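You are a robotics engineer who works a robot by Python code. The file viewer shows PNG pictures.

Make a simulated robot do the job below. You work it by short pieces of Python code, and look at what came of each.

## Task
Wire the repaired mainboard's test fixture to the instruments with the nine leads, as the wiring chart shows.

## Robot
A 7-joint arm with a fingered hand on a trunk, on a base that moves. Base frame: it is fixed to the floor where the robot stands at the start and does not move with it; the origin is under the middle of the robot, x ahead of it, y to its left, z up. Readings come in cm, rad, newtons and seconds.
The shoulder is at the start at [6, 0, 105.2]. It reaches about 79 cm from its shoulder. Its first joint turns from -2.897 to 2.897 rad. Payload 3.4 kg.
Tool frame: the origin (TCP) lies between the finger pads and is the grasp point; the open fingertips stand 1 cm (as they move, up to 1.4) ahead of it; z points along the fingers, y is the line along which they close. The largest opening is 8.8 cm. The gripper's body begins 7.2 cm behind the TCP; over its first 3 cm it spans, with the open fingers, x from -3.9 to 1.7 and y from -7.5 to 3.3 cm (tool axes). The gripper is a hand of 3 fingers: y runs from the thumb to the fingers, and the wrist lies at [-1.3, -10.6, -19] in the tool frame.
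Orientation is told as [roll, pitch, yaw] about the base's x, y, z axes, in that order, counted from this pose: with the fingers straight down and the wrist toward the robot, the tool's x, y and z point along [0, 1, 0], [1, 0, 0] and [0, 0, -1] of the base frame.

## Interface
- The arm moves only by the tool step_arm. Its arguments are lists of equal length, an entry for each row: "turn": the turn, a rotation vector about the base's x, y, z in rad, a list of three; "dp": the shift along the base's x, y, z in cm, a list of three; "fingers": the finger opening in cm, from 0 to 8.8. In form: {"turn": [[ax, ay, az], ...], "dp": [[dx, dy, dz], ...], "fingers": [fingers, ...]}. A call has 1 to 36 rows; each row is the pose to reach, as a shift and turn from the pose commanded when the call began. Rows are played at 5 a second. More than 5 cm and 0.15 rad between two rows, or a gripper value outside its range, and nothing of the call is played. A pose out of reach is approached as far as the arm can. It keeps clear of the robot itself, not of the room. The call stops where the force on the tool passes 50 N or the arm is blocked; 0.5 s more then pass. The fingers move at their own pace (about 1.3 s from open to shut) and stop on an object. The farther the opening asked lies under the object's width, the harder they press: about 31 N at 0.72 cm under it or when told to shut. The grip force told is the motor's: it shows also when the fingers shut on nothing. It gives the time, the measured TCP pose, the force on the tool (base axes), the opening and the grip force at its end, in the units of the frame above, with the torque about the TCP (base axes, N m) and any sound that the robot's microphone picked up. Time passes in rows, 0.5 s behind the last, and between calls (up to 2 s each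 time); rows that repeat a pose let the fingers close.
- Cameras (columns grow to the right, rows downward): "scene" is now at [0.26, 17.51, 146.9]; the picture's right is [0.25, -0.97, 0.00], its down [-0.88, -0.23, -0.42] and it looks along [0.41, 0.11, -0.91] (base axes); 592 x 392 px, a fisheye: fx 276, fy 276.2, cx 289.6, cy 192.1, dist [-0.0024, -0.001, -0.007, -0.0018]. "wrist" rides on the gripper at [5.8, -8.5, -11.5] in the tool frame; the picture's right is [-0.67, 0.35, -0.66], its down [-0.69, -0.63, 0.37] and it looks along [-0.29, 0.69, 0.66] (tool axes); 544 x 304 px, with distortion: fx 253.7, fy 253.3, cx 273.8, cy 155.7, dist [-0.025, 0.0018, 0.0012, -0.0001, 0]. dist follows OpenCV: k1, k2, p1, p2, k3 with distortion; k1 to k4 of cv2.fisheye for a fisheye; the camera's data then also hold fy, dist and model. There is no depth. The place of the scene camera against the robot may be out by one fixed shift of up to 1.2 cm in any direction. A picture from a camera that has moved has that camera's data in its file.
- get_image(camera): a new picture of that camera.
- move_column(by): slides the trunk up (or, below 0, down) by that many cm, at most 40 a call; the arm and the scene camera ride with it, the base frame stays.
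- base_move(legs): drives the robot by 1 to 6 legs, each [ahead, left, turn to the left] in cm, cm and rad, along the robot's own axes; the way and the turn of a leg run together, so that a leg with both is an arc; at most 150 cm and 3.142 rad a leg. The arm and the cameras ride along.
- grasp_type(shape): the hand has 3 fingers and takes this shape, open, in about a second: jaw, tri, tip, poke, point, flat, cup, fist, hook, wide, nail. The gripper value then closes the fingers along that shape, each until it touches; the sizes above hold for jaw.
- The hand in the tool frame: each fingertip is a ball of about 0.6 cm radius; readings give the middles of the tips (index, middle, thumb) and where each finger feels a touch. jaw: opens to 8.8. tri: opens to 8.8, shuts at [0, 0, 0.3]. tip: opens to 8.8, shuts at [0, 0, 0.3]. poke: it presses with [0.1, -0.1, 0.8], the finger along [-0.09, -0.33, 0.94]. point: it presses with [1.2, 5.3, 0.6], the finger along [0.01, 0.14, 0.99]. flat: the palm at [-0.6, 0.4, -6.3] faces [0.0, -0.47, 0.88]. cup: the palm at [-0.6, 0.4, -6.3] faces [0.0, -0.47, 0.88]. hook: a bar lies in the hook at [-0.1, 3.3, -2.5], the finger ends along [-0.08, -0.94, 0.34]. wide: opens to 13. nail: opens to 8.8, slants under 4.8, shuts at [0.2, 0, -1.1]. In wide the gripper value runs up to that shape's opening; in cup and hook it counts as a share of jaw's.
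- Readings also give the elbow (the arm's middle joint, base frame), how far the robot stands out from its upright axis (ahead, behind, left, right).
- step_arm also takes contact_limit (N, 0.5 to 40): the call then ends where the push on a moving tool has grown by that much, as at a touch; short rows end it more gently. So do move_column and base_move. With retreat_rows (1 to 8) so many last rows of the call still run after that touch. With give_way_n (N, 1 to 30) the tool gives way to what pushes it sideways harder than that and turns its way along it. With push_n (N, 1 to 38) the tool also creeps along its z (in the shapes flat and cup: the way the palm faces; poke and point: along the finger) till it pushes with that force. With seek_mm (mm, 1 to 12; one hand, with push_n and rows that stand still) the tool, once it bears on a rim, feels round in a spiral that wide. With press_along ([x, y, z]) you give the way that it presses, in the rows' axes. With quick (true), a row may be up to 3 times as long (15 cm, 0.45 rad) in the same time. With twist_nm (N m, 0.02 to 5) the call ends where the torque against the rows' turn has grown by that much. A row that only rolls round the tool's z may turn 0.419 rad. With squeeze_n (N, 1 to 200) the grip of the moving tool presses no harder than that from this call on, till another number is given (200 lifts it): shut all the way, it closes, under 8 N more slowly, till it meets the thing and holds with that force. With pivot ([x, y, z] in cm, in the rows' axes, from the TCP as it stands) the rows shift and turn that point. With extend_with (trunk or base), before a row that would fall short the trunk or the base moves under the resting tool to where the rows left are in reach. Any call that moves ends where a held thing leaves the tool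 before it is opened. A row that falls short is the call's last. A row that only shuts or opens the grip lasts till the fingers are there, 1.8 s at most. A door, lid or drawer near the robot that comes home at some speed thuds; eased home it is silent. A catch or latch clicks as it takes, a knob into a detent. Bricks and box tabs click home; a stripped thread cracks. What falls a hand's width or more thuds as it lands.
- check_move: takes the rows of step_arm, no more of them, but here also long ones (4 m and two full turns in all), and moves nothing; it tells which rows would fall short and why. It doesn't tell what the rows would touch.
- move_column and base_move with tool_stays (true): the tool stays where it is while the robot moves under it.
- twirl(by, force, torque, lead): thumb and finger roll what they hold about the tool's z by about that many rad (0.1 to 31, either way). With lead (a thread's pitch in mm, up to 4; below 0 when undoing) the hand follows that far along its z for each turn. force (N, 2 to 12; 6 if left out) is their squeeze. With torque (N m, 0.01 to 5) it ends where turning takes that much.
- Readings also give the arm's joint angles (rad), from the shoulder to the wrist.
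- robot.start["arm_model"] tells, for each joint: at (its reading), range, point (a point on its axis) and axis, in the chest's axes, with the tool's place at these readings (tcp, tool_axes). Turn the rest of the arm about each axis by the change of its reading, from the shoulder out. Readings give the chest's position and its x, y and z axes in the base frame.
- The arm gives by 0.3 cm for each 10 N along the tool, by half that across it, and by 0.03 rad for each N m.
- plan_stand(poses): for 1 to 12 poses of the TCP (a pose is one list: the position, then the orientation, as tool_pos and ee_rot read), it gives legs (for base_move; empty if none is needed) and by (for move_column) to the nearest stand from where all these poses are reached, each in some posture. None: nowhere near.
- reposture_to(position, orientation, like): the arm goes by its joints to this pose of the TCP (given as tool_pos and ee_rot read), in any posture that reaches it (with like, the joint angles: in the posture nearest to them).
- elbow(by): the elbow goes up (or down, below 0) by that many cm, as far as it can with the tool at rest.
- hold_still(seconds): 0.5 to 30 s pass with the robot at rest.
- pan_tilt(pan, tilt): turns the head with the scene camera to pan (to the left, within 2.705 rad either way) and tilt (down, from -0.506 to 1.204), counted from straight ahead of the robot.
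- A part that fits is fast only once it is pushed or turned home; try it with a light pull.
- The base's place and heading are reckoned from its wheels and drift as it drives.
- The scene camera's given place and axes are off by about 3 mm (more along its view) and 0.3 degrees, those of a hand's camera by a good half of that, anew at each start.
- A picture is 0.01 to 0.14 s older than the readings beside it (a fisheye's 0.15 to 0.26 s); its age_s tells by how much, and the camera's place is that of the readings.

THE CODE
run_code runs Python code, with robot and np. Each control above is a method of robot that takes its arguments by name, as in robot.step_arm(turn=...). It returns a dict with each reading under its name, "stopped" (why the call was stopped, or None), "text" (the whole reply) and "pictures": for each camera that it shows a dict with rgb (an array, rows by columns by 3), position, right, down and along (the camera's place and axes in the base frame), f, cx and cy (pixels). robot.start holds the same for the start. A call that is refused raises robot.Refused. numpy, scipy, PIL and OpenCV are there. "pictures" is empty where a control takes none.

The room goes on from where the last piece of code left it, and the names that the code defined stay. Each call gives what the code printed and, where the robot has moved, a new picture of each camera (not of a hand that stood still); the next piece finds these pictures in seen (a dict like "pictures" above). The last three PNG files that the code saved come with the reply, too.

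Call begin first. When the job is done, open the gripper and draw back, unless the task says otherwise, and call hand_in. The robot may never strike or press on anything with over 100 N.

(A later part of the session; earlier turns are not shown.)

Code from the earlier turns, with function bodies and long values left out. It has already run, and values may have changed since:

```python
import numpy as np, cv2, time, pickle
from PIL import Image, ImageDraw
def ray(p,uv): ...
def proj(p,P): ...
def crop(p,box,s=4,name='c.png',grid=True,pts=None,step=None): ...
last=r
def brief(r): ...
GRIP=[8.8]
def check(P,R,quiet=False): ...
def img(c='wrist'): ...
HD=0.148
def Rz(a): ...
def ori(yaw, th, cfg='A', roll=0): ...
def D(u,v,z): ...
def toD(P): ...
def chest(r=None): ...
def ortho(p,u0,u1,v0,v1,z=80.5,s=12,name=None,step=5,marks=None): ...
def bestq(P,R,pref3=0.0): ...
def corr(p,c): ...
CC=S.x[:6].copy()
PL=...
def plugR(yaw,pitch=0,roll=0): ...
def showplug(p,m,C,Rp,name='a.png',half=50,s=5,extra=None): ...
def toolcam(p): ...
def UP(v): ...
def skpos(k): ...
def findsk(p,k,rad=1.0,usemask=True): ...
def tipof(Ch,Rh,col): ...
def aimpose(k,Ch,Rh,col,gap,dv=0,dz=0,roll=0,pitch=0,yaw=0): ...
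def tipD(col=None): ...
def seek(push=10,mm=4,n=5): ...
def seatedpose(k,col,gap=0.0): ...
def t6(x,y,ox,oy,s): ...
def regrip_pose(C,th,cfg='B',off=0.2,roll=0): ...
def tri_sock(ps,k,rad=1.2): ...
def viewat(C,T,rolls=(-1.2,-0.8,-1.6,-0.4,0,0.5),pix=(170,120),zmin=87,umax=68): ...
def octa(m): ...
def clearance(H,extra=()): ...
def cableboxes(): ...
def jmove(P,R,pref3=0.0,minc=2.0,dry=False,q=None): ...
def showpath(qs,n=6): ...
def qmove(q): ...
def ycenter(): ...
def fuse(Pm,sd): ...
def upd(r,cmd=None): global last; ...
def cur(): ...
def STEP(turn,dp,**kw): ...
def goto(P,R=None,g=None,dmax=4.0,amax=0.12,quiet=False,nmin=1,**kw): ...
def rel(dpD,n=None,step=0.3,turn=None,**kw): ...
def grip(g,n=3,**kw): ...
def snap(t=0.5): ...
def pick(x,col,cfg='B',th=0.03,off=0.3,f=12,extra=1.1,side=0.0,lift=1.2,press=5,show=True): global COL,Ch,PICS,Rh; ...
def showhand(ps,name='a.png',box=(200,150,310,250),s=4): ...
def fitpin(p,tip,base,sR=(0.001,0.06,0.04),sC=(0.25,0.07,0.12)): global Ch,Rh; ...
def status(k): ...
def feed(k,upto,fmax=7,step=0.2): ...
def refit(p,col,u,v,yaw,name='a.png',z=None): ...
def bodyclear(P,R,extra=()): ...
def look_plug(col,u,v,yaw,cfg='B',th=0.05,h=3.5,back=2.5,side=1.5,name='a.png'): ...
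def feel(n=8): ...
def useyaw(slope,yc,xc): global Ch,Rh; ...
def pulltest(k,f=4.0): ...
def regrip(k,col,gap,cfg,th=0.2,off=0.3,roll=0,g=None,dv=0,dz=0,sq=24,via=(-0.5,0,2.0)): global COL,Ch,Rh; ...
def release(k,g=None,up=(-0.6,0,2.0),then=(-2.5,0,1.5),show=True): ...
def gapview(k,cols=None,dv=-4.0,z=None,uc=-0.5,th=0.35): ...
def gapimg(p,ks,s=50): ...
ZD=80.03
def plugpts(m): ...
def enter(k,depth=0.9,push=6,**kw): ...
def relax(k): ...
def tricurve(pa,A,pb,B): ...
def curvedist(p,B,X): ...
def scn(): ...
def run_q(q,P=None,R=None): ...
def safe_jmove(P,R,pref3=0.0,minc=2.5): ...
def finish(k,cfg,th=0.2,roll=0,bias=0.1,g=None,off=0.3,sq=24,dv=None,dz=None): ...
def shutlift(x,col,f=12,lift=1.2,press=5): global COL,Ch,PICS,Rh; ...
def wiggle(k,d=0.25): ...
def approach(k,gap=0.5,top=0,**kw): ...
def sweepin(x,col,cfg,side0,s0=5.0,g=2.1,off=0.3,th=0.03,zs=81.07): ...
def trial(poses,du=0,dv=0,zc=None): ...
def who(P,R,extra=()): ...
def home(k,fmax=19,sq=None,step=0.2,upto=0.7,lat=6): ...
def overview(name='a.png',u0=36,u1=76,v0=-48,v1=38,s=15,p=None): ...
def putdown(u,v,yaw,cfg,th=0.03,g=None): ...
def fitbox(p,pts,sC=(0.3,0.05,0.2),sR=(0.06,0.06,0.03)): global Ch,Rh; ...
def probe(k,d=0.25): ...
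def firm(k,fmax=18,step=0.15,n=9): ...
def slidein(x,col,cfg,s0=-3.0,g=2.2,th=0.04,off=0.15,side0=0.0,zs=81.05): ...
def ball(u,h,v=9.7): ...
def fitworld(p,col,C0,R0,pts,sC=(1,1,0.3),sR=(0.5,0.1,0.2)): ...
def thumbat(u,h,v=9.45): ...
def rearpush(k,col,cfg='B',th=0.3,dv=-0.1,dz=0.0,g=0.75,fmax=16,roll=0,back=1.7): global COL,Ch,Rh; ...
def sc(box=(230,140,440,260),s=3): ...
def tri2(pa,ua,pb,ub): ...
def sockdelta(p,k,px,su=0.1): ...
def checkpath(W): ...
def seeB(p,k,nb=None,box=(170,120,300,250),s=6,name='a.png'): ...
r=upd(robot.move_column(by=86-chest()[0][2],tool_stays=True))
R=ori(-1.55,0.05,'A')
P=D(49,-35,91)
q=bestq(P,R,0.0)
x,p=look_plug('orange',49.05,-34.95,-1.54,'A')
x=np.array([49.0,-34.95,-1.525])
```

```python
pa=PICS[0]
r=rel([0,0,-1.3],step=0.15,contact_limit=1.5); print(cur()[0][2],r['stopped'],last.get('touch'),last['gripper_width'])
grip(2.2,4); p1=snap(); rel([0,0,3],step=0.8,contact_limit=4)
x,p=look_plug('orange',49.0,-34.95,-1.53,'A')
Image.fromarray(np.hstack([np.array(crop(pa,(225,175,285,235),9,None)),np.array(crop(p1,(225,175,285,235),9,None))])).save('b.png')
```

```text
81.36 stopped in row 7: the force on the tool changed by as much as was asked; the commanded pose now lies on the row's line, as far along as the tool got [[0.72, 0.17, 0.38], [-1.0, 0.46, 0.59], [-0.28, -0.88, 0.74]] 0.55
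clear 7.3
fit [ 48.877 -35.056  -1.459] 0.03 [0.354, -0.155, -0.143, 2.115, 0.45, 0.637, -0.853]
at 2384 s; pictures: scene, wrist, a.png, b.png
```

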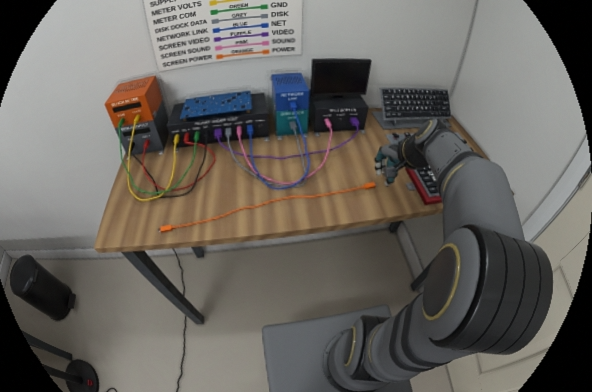

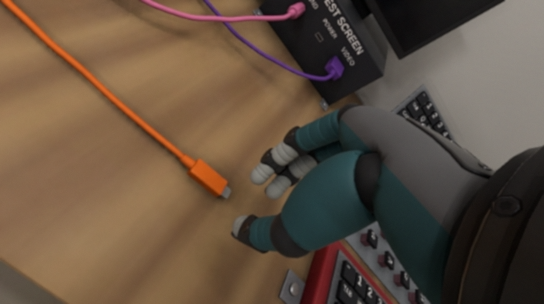

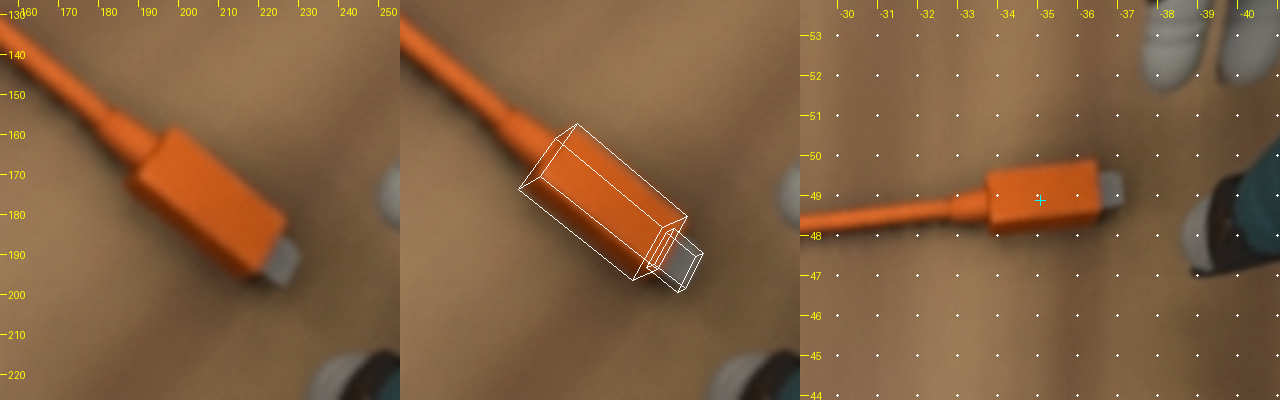

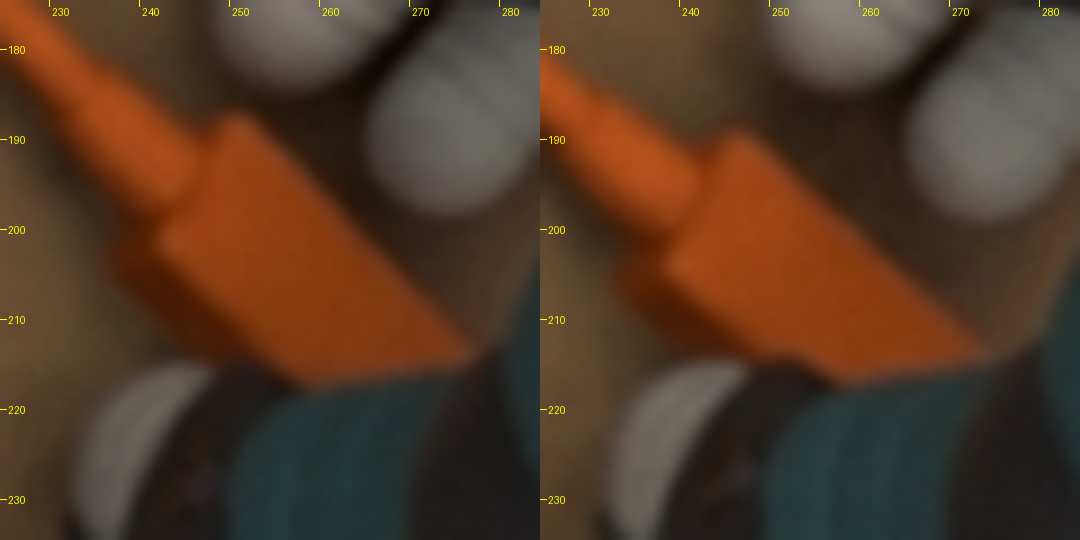

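```python
PL['orange'].update(W=1.22,H=0.63,TL=0.68)
x=refit(p,'orange',*x,name='b.png'); COL='orange'
a=np.array([np.cos(x[2]),np.sin(x[2]),0]); R=ori(x[2],0.02,'A',0.07)
P=D(*(np.array([x[0],x[1],81.9])-a*0.1))
goto(P+np.array([0,0,1.0]),R,g=2.1,quiet=True); goto(P,R,quiet=True); snap(); goto(P-np.array([0,0,0.6]),R,quiet=True,nmin=3,contact_limit=3); pa=snap()
P,R=cur(); Ch=R.T@(D(x[0],x[1],ZD+0.315)-P); Rh=R.T@plugR(x[2]); print(toD(P),Ch,last['fingertips'])
showhand([pa],'a.png',box=(220,165,300,245),s=8)
```

```text
fit [ 48.931 -35.092  -1.462] 0.026 [0.354, -0.155, -0.143, 2.115, 0.45, 0.637, -0.853]
[ 48.936 -34.834  81.322] [-0.242 -0.105  0.975] [[0.66, 1.75, 0.33], [-0.75, 1.58, 0.34], [0.0, -1.68, 0.29]]
at 2387 s; pictures: scene, wrist, b.png, a.png
```

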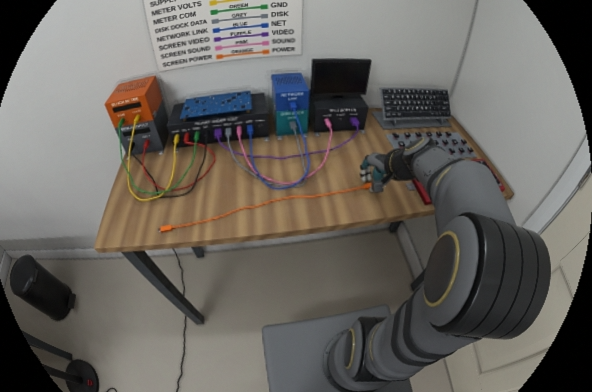

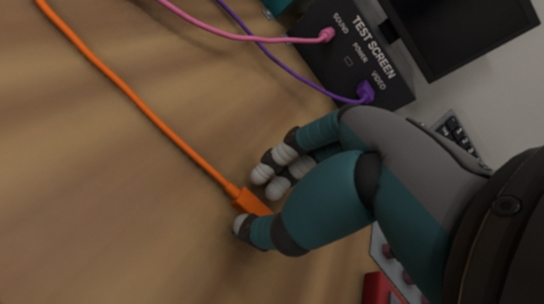

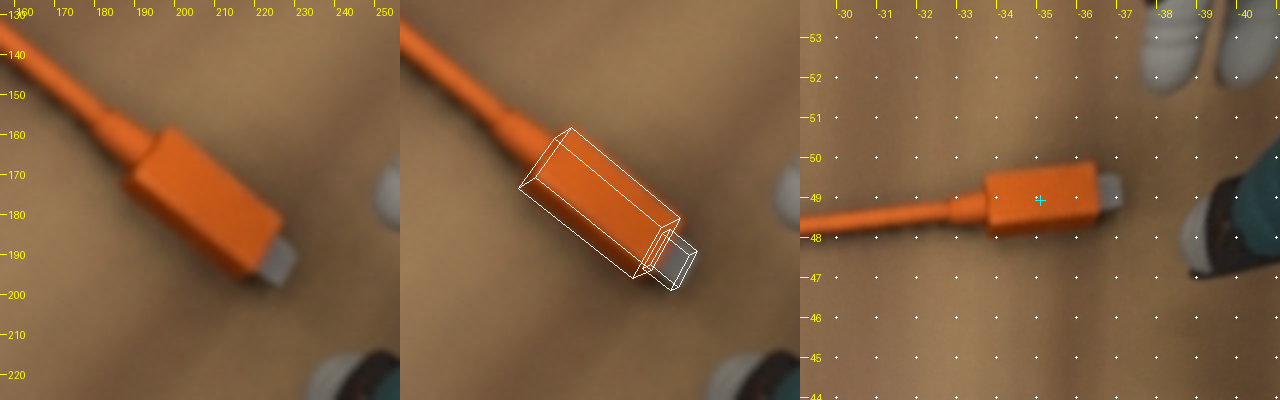

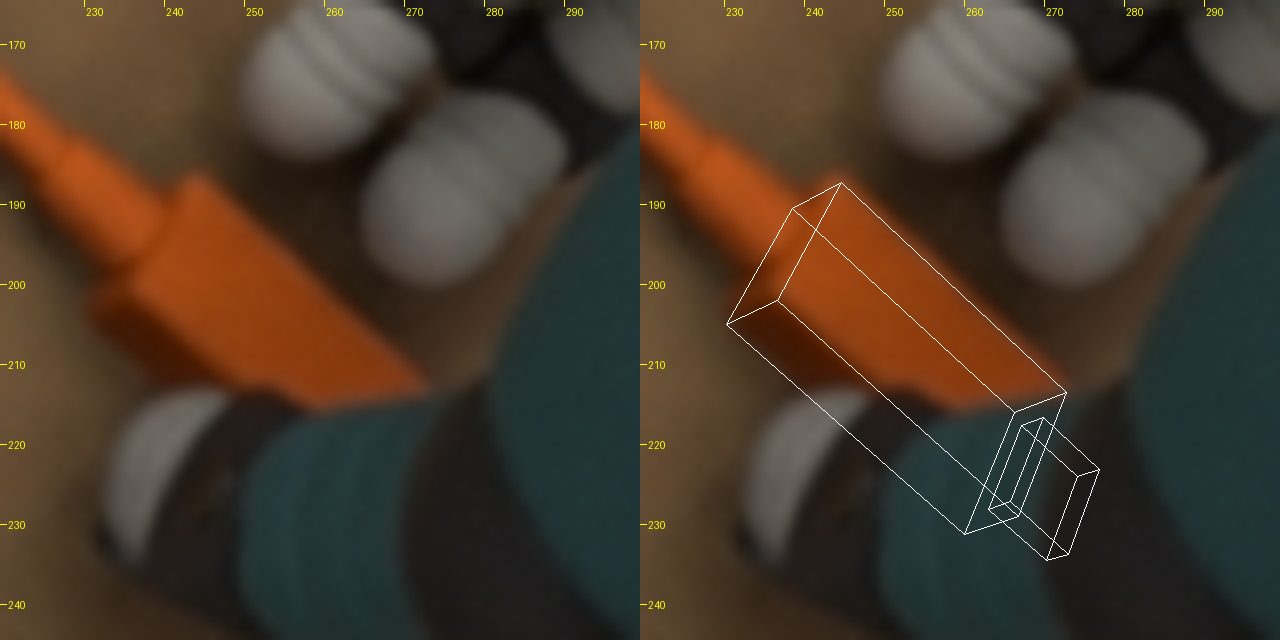

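```python
r=rel([0,0,-0.5],step=0.12,contact_limit=2); print(cur()[0][2],r.get('touch'))
r=grip(1.7,3); 
r=grip(GRIP[0],6,push_n=9,press_along=[0,0,-1]); print('pressed z',r['tool_pos'][2],r.get('mean force'),r.get('touch'),r['fingertips'],r['gripper_width'])
pa=snap(); print(cur()[0][2],last.get('touch'),last['mean force'],last['fingertips']); showhand([pa],'a.png',box=(220,165,300,245),s=8)
```

```text
81.23465876996046 [None, None, [0.33, -1.97, 1.01]]
pressed z 81.14 [-0.89, -0.05, 7.79] [None, None, [0.32, -1.66, 1.0]] [[0.69, 1.44, 0.35], [-0.74, 1.52, 0.34], [-0.04, -1.37, 0.11]] 1.71
81.18457159572434 [None, None, [0.32, -1.83, 1.02]] [1.17, 0.04, 3.88] [[0.69, 1.44, 0.35], [-0.74, 1.52, 0.34], [-0.01, -1.48, 0.35]]
at 2393 s; pictures: scene, wrist, a.png
```

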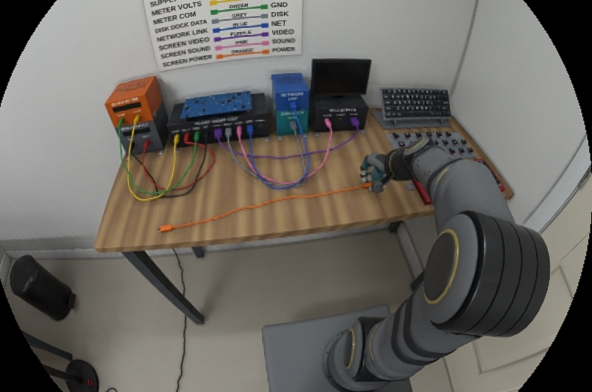

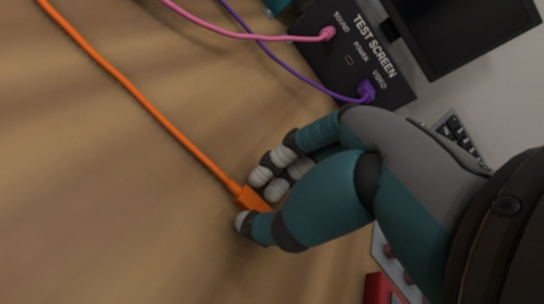

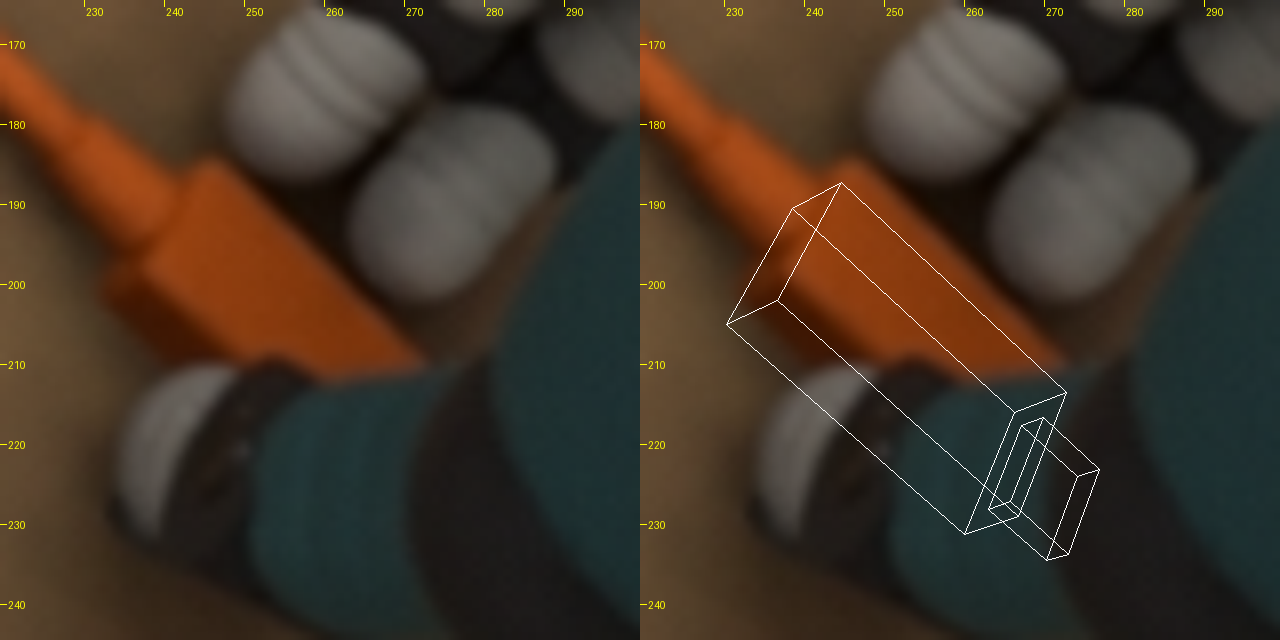

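```python
grip(2.2,2); rel([0,0,3.5],step=0.8,contact_limit=5)
R=ori(x[2],0.0,'A',0); goto(D(x[0],x[1],85.5),R,quiet=True)
r=upd(robot.grasp_type(shape='nail')); brief(r); print(r['fingertips'])
for g in (4.0,2.2,1.2,0.6):
    r=grip(g,4); T=[]
    for i in range(3): T.append(upd(robot.hold_still(seconds=0.5))['fingertips'])
    print(g,last['gripper_width'],np.round(np.mean(T,0),2).tolist())
    if g==2.2: pn=snap()
pm=snap(); r=grip(2.2,4)
Image.fromarray(np.hstack([np.array(crop(q,(190,100,400,290),4,None)) for q in (pn,pm)])).save('a.png')
```

```text
t 2397.6 pos [67.81, -23.32, 85.51] rot [-0.001, 0.002, 0.262] F [0.3, -0.2, 0.1] T [-0.01, 0.0, -0.01] w 8.04 gf 0.0 stop None
    joint angles: [0.312, -0.127, -0.134, 2.054, 0.485, 0.712, -0.857]
    stops so far: 2
[[0.02, 4.94, 0.18], [-0.73, -0.28, -3.81], [-0.03, -4.88, 0.14]]
4.0 4.03 [[0.15, 2.59, -1.0], [-0.72, -0.32, -3.9], [-0.04, -2.52, -1.19]]
2.2 2.22 [[0.32, 1.7, -1.08], [-0.73, -0.28, -4.03], [0.15, -1.76, -1.08]]
1.2 1.14 [[0.19, 1.19, -1.02], [-0.73, -0.28, -4.03], [0.18, -1.22, -1.18]]
0.6 0.65 [[0.38, 0.95, -1.13], [-0.68, -0.3, -3.91], [0.15, -1.06, -1.08]]
at 2413 s; pictures: scene, wrist, a.png
```

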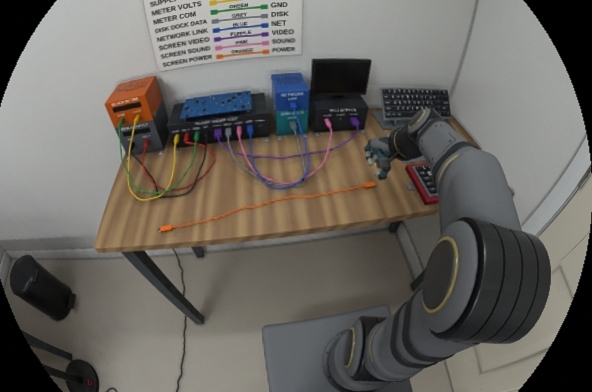

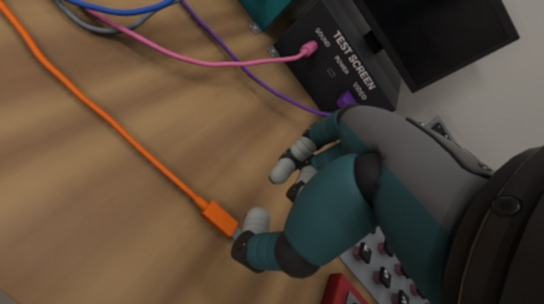

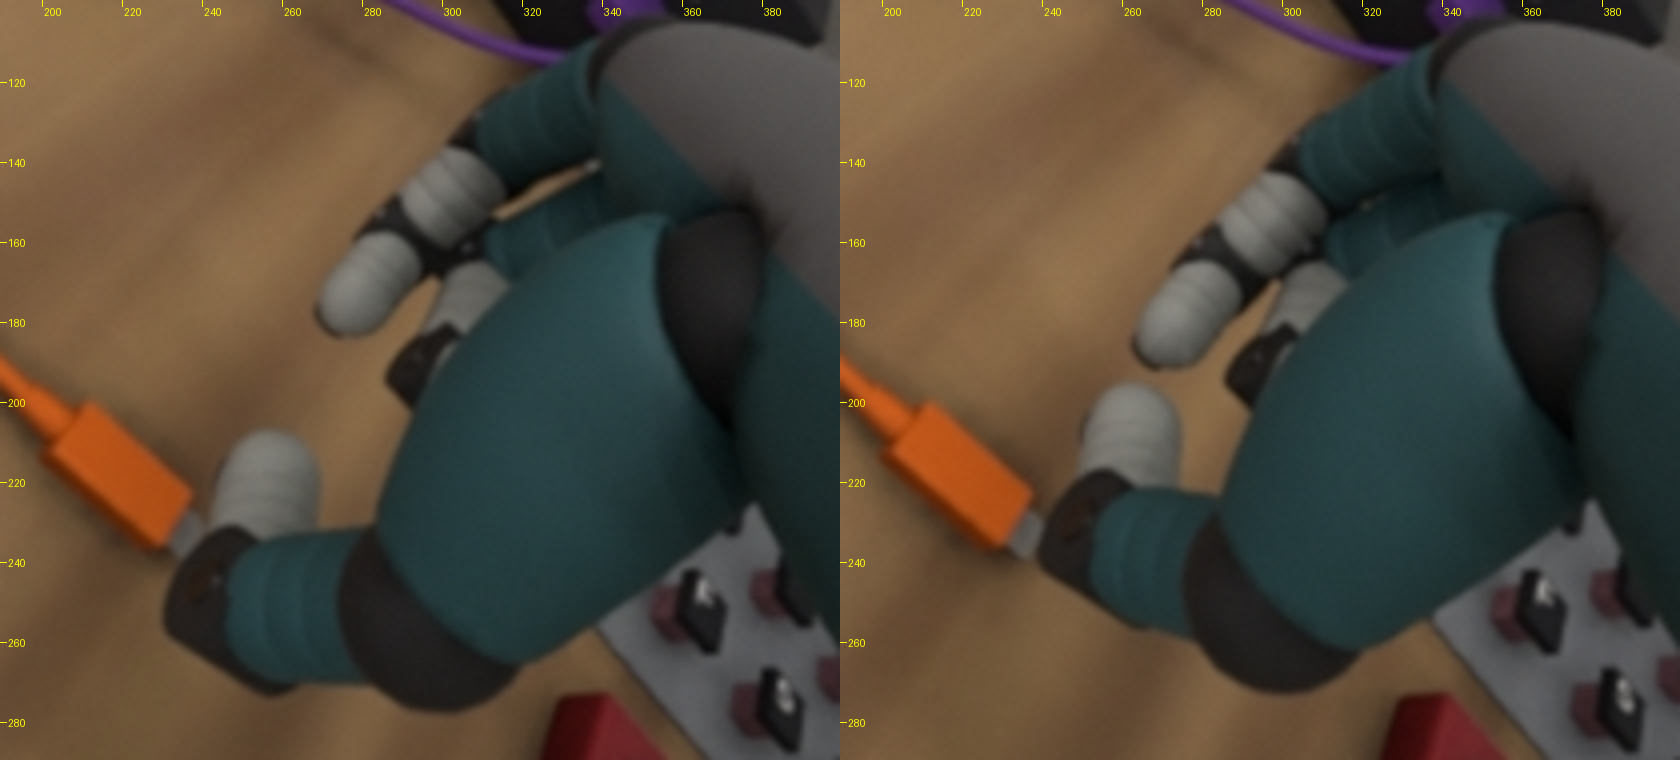

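```python
tc=toolcam(pm)
def onx(tc,px,x0):
    d=ray(tc,px); d=np.array(d).reshape(-1)[-3:]; o=np.array(tc['position']); t=(x0-o[0])/d[0]; return o+t*d,t
for nm,px in dict(thumbtip=(263,206),knuckle=(249,229),knuckle_out=(239,238),idx_tip=(272,181),idx_dip=(281,164),idx_mid=(293,155),idx_pip=(304,143)).items():
    for x0 in (0.0,0.2):
        print(nm,x0,np.round(onx(tc,px,x0)[0],2),round(onx(tc,px,x0)[1],1))
print(proj(tc,np.array([0.15,-1.06,-1.08])),proj(tc,np.array([0.3,0.95,-1.1])))
p=snap(); x=refit(p,'orange',*x)
```

```text
thumbtip 0.0 [ 0.   -0.48 -0.55] 14.6
thumbtip 0.2 [ 0.2  -0.75 -0.93] 14.1
knuckle 0.0 [ 0.   -1.98 -0.25] 14.1
knuckle 0.2 [ 0.2  -2.2  -0.64] 13.6
knuckle_out 0.0 [ 0.   -2.43  0.34] 14.4
knuckle_out 0.2 [ 0.2  -2.64 -0.08] 13.9
idx_tip 0.0 [ 0.    1.69 -0.17] 16.1
idx_tip 0.2 [ 0.2   1.34 -0.56] 15.6
idx_dip 0.0 [-0.    3.29 -0.24] 17.1
idx_dip 0.2 [ 0.2   2.88 -0.64] 16.5
idx_mid 0.0 [ 0.    3.68 -1.23] 16.8
idx_mid 0.2 [ 0.2   3.25 -1.59] 16.2
idx_pip 0.0 [ 0.    4.55 -1.91] 17.0
idx_pip 0.2 [ 0.2   4.09 -2.24] 16.4
[[263.274 210.364]] [[274.525 181.804]]
fit [ 49.031 -34.938  -1.493] 0.018 [0.312, -0.127, -0.134, 2.054, 0.485, 0.712, -0.857]
at 2413 s; pictures: scene, wrist, a.png
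```

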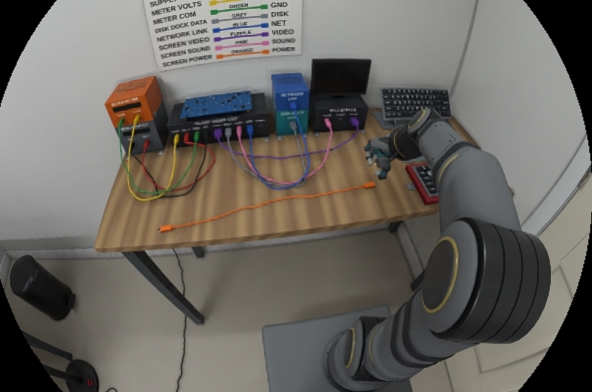

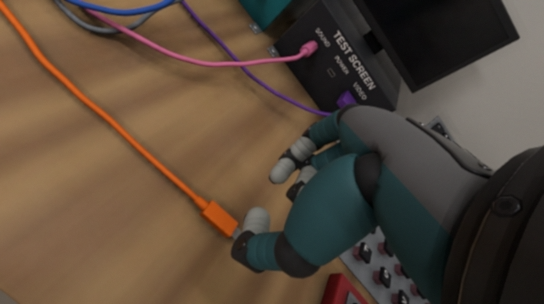

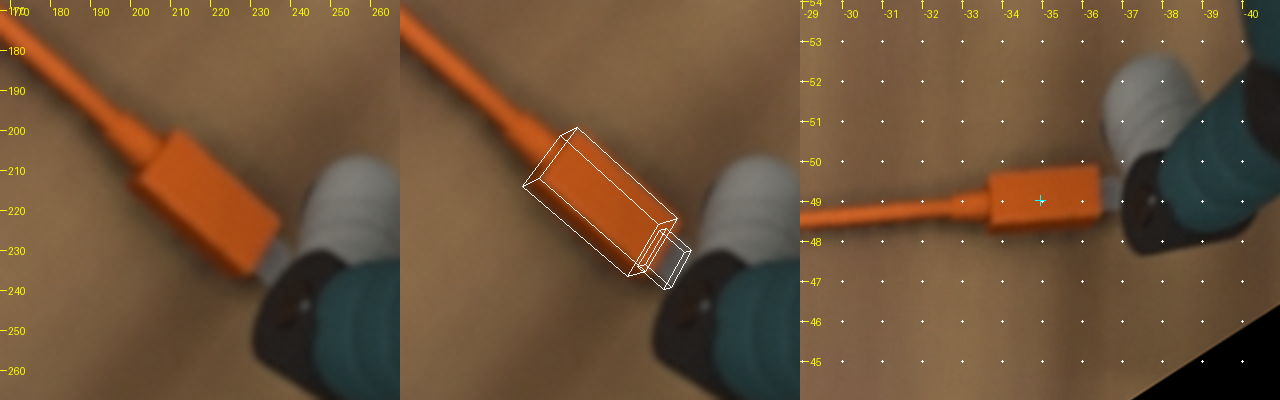

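```python
x=np.array([49.0,-35.0,-1.48]); COL='orange'
def nailpick(x,cfg,off=0.0,f=5,lift=1.6):
    global Ch,Rh,PICS
    a=np.array([np.cos(x[2]),np.sin(x[2]),0]); R=ori(x[2],0.0,cfg)
    mid=np.array([0.22,0,-1.1])
    P=D(*(np.array([x[0],x[1],ZD+1.6])-a*off))-R@mid
    goto(P+np.array([0,0,1.5]),R,g=2.2,quiet=True,dmax=2); goto(P,R,quiet=True,contact_limit=3,nmin=3); snap(); goto(P,R,quiet=True); 
    r=rel([0,0,-1.3],step=0.12,contact_limit=2); print('down',round(cur()[0][2],2),r.get('touch'))
    r=grip(2.2,4,push_n=3,press_along=[0,0,-1]); print('pressed',r['tool_pos'][2],r.get('mean force'),r.get('touch')); pa=corr(img(),CC); pa['rd']=dict(P=cur()[0],R=cur()[1],q=last['joint angles'])
    r=grip(0.0,8,squeeze_n=f,push_n=3,press_along=[0,0,-1]); print('shut',r['tool_pos'][2],r['gripper_width'],r['gripper_force'],r.get('mean force'),r.get('touch'),r['fingertips'])
    pb=snap(); P,R=cur(); Ch=R.T@(D(x[0],x[1],ZD+PL[COL]['H']/2)-P); Rh=R.T@plugR(x[2]); print('by desk',Ch)
    r=rel([0,0,lift],step=0.8); pc=snap(); print('lifted',last['gripper_width'],last['gripper_force'],last.get('touch'),last['fingertips'],r['stopped'])
    PICS=[pa,pb,pc]; showhand(PICS,box=(220,150,320,250),s=5); return pc
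pc=nailpick(x,'A')
```

```text
down 79.68 [[0.58, 1.4, -0.37], None, None]
pressed 79.68 [0.78, -0.28, 2.51] [[0.47, 1.39, -0.36], None, None]
shut 79.65 0.97 5.1 [0.88, -0.24, 2.66] [[0.43, 0.67, -0.78], None, [0.22, -0.88, -1.11]] [[0.25, 0.87, -1.07], [-0.61, -0.18, -4.78], [0.2, -1.27, -1.23]]
by desk [ 0.211  0.084 -0.749]
lifted 0.9 5.1 [[0.24, 0.55, -1.07], None, [0.15, -0.78, -1.02]] [[0.25, 0.87, -1.07], [-0.61, -0.18, -4.78], [0.2, -1.27, -1.23]] None
at 2425 s; pictures: scene, wrist, a.png
```

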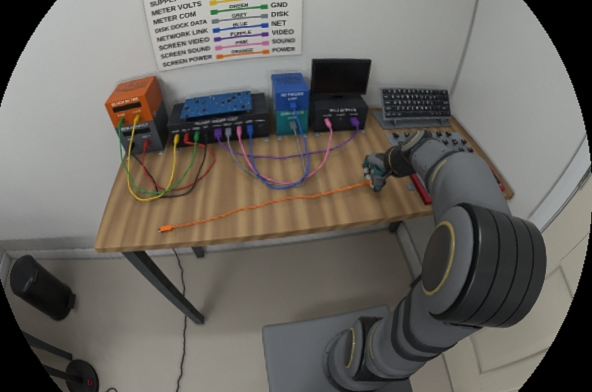

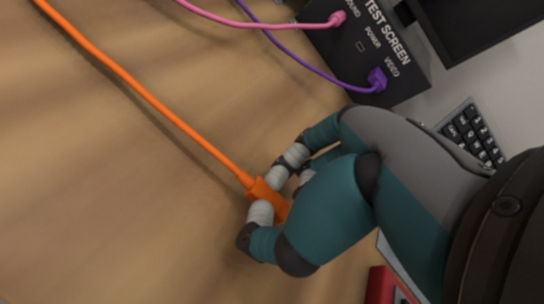

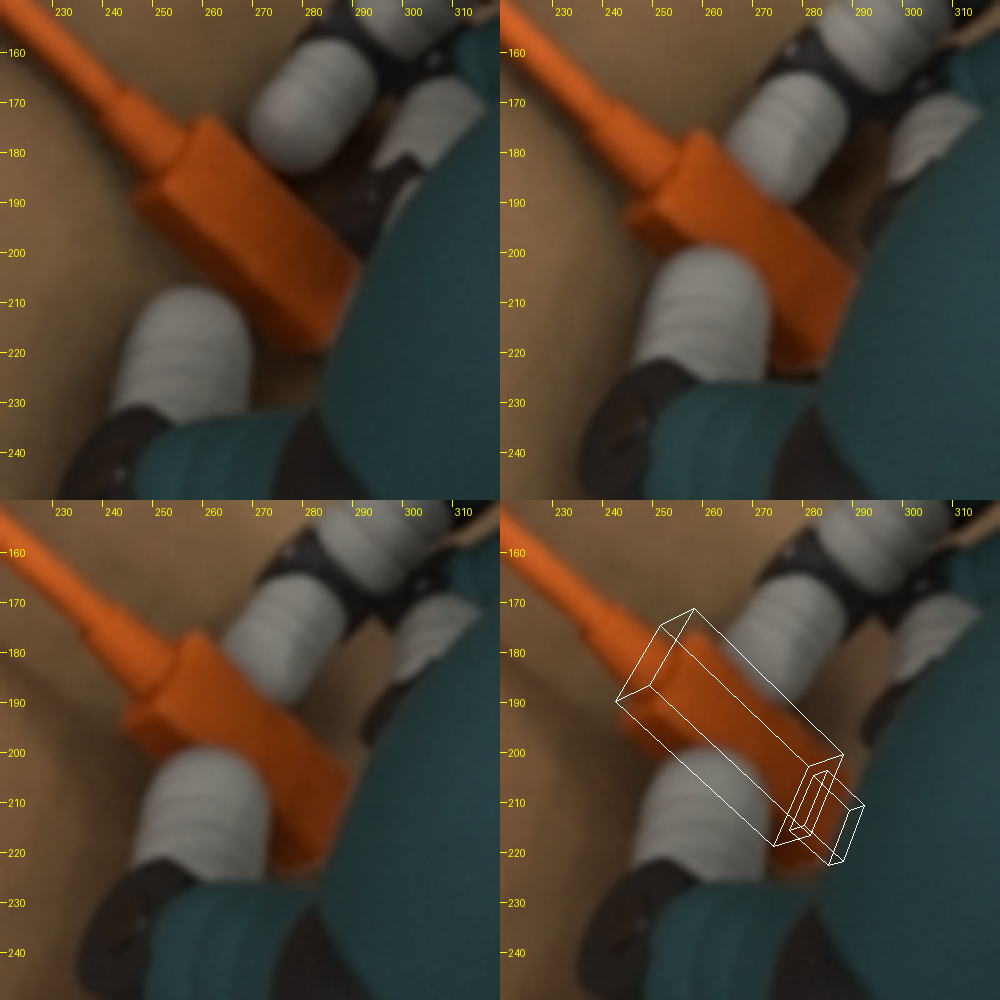

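```python
fitbox(pc,dict(blu=(259,175),bru=(250,190),brd=(243.5,193.5),flu=(290.5,205.5)),sC=(0.2,0.15,0.1))
grip(0.0,3,squeeze_n=7); p1=snap(); print(last['gripper_width'],last.get('touch'))
goto(D(52,-34.5,83),ori(-1.2,0,'A'),dmax=0.8,amax=0.06); p2=snap(); print(last['gripper_width'],last.get('touch'))
goto(D(57,-34,84),ori(-0.7,0,'A'),dmax=0.8,amax=0.06); p3=snap(); print(last['gripper_width'],last.get('touch'))
showhand([p1,p2,p3],box=(220,150,320,250),s=5); overview('b.png')
```

```text
shift [-0.18  -0.164 -0.012] turn deg [ 0.096 -2.08  -1.958] res [ 0.5  0.1  0.   0.3 -0.   0.1 -0.5 -0.7]
Ch [ 0.031 -0.08  -0.761] tip [-1.946 -0.16  -0.826]
0.87 [[0.26, 0.43, -0.96], None, [0.2, -0.78, -1.14]]
at [ 52.04 -34.52  83.  ] q [0.298, 0.075, -0.169, 1.925, 0.693, 0.805, -1.237] F [ 0.6 -0.3 -0.1] w 0.87
0.87 [[0.2, 0.52, -1.07], None, [0.2, -0.79, -1.16]]
at [ 56.98 -34.04  83.91] q [0.354, 0.403, -0.11, 1.463, 0.719, 1.201, -1.574] F [ 1.2 -0.3  0.4] w 0.87
0.87 [[0.15, 0.48, -1.04], None, [0.19, -0.84, -1.16]]
at 2431 s; pictures: scene, wrist, a.png, b.png
```

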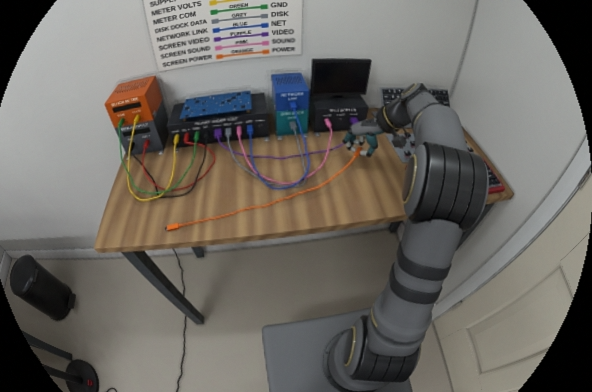

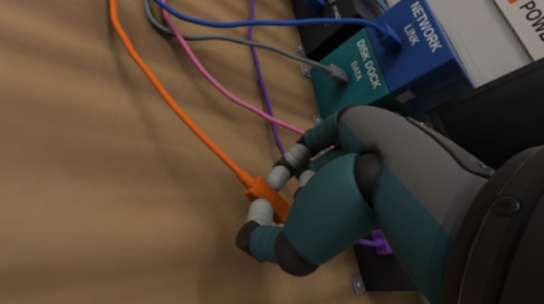

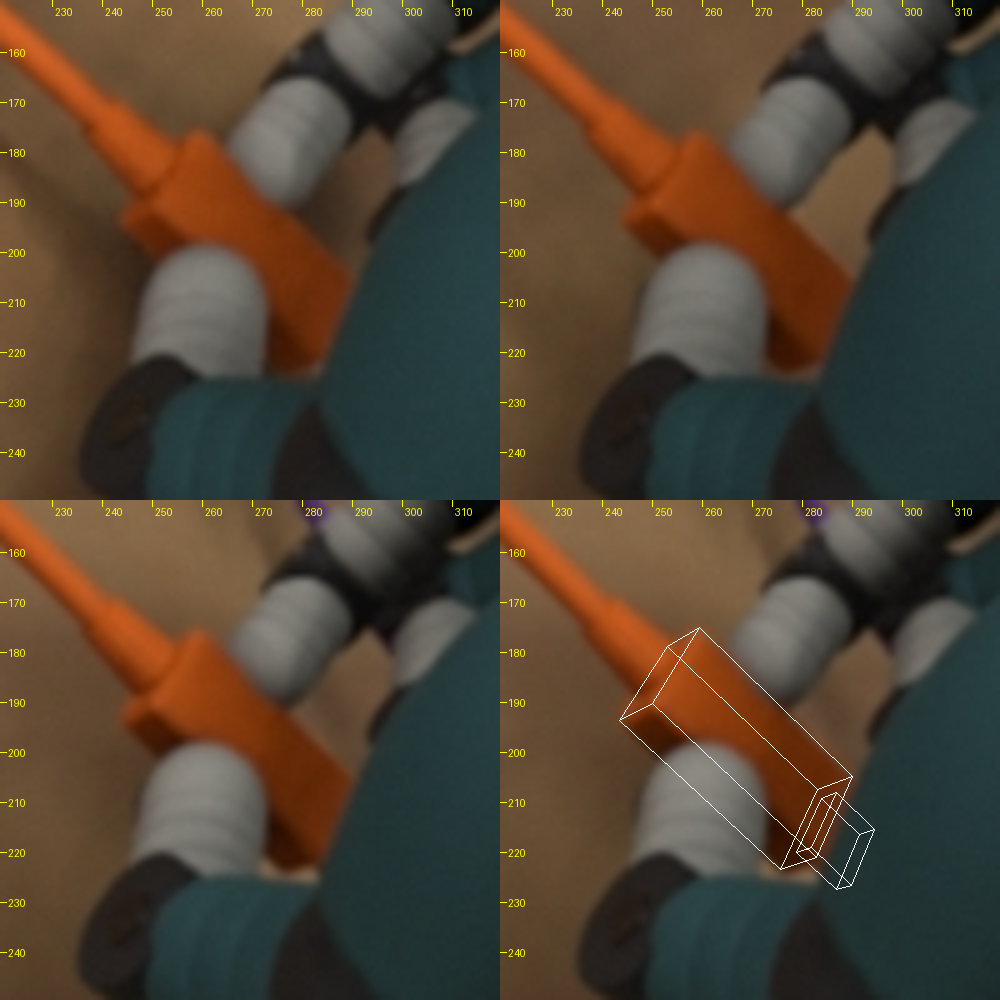

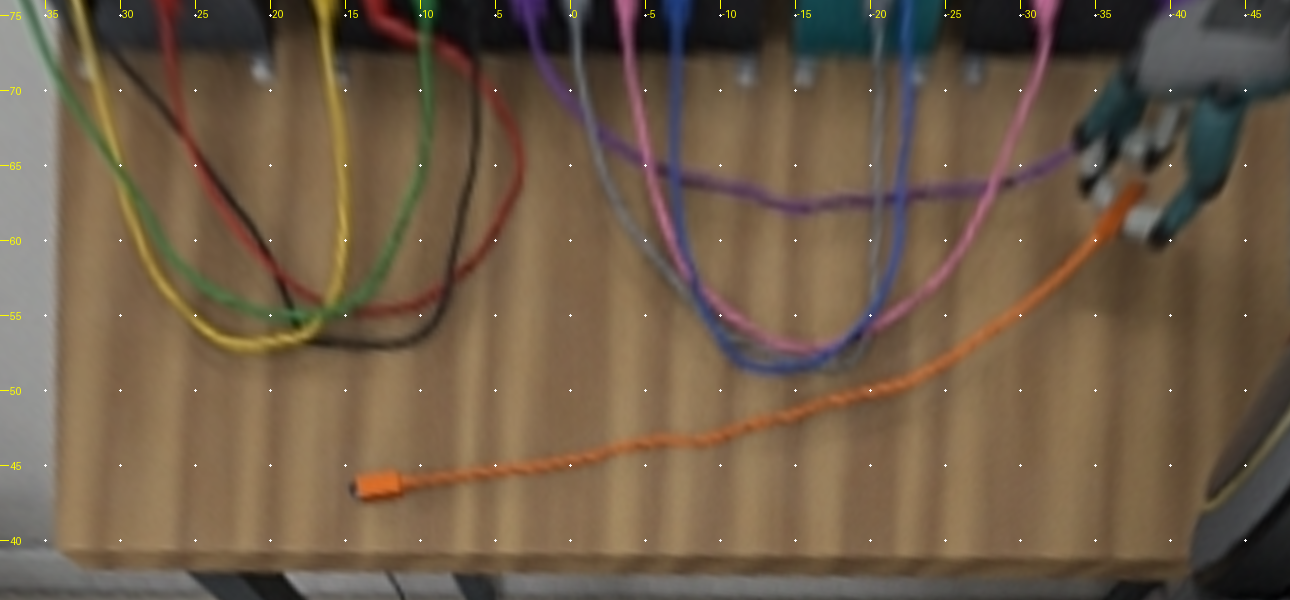

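```python
r=upd(robot.move_column(by=4,tool_stays=True)); print(r['stopped'],last['gripper_width'])
r=upd(robot.base_move(legs=[[10.0,0,0]],tool_stays=True)); brief(r); print(toD(chest()[0]))
p1=snap()
k='sPOWER'
P,R=aimpose(k,Ch,Rh,COL,7.0,dz=1.5); print(toD(P),who(P,R)[0]); check(P,R)
goto(P,R,dmax=0.8,amax=0.06,contact_limit=4); p2=snap(); print(last['gripper_width'],last.get('touch'))
ps=img('scene'); c=proj(ps,cur()[0])[0].astype(int)
crop(ps,(c[0]-35,c[1]-35,c[0]+35,c[1]+25),12,'b.png')
showhand([p1,p2],box=(220,150,320,250),s=5)
```

```text
None 0.87
t 2434.8 pos [75.94, -20.98, 83.75] rot [-0.006, 0.005, 1.019] F [-0.7, -0.3, -0.6] T [-0.03, -0.02, 0.01] w 0.82 gf 6.8 stop None
    touch: [[0.02, 0.5, -0.88], -, [0.1, -0.79, -1.08]]
    joint angles: [0.424, 0.124, -0.143, 1.963, 0.752, 1.093, -1.813]
    stops so far: 2
[ 15.503 -23.917  89.69 ]
[ 62.89  -33.611  85.186] (4.9, 4, [-3.9, -7.5, -7.2], [67.3, -41.0, 92.3], 0.5)
every row is in reach
fingertips at the last pose, as now bent (base frame): [[80.9, -19.1, 86.2], [82.2, -20.0, 90.0], [81.4, -21.3, 86.3]]
at [ 62.83 -33.71  85.16] q [0.408, 0.581, -0.038, 1.276, 0.569, 1.632, -2.107] F [-0.  -0.3 -0.4] w 0.82
0.82 [[0.23, 0.45, -0.97], None, [0.17, -0.84, -1.1]]
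at 2439 s; pictures: scene, wrist, b.png, a.png
```

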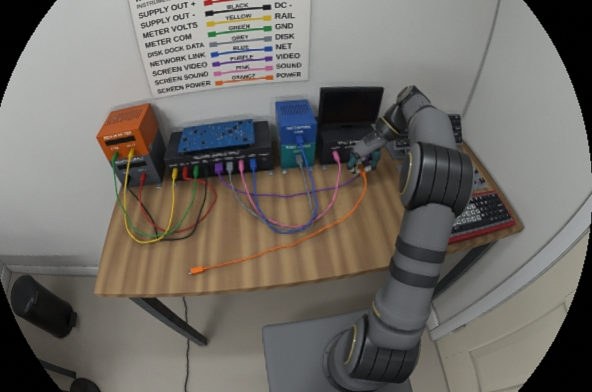

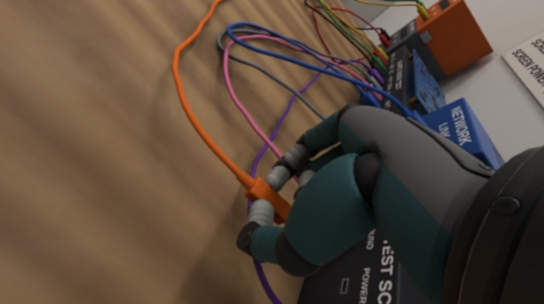

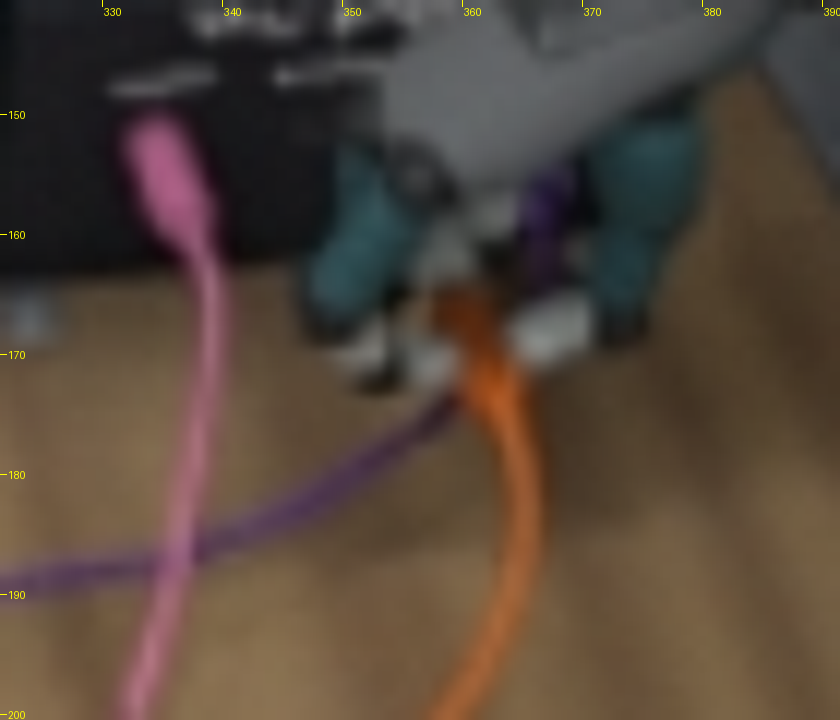

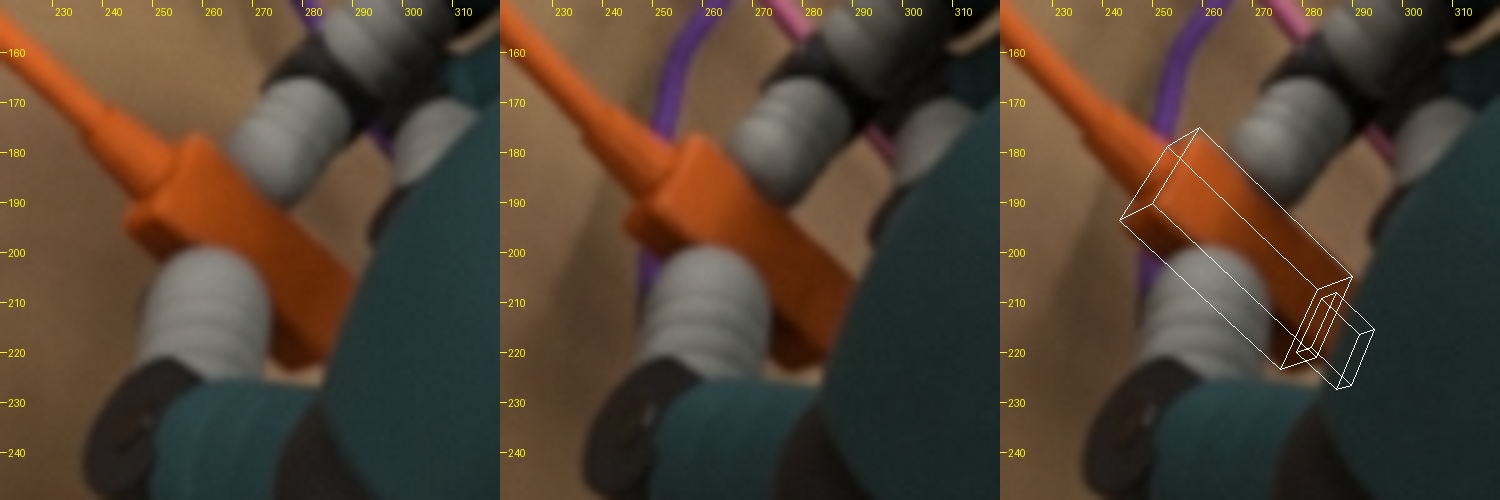

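```python
P,R=cur(); tips=np.array([[0.25,0.87,-1.07],[0.2,-1.22,-1.15]])
pw=[proj(ps,P+R@t)[0] for t in tips]; print(pw)
off=(np.array([358.3,171.0])+np.array([366,169]))/2-(pw[0]+pw[1])/2; print(off)
for nm,px in dict(thumbtip=(366,169),knuckle=(373,167.3),kn_out=(375.5,167.5),kn_low=(373,169.7),idx=(358.3,171),dip=(353,172),dip_low=(353,173.5),mid=(351.5,169),pip=(348.5,167),pip_low=(348.5,169.3)).items():
    d=ray(ps,np.array(px)-off)[0]@R; o=(np.array(ps['position'])-P)@R; t=(0.2-o[0])/d[0]; print(nm,np.round(o+t*d,2))
```

```text
[array([355.122, 174.083]), array([362.752, 172.679])]
[ 3.213 -3.381]
thumbtip [ 0.2  -1.21 -1.26]
knuckle [ 0.2  -3.1  -1.53]
kn_out [ 0.2  -3.85 -1.34]
kn_low [ 0.2  -3.28 -0.67]
idx [ 0.2   0.84 -0.92]
dip [ 0.2   2.25 -0.82]
dip_low [ 0.2   2.17 -0.29]
mid [ 0.2   2.81 -1.93]
pip [ 0.2   3.71 -2.75]
pip_low [ 0.2   3.6  -1.97]
at 2439 s; pictures: none, as the robot has not moved
```

```python
goto(cur()[0]+Rz(HD)@np.array([-3,-1,2.5]),ori(-0.9,0,'A'),dmax=0.8,amax=0.06,contact_limit=4); p3=snap(); print(last['gripper_width'],last.get('touch'))
a=ortho(p3,52,74,-42,-18,z=80.25,s=30,step=2); b=ortho(p2,52,74,-42,-18,z=80.25,s=30,step=2)
Image.fromarray(np.hstack([np.array(a),np.array(b)])).save('a.png')
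ps=img('scene'); q=dict(ps); q['position']=np.array(ps['position'])+Rz(HD)@np.array([-0.9,0.8,0]); ortho(q,46,74,-42,0,z=80.25,s=25,step=2,name='b.png')
```

```text
at [ 59.88 -34.63  87.62] q [0.401, 0.094, -0.14, 1.873, 0.73, 1.054, -1.543] F [ 0.6  0.5 -0.5] w 0.81
0.81 [[0.24, 0.42, -1.08], None, [0.25, -0.8, -1.1]]
at 2444 s; pictures: scene, wrist, a.png, b.png
```

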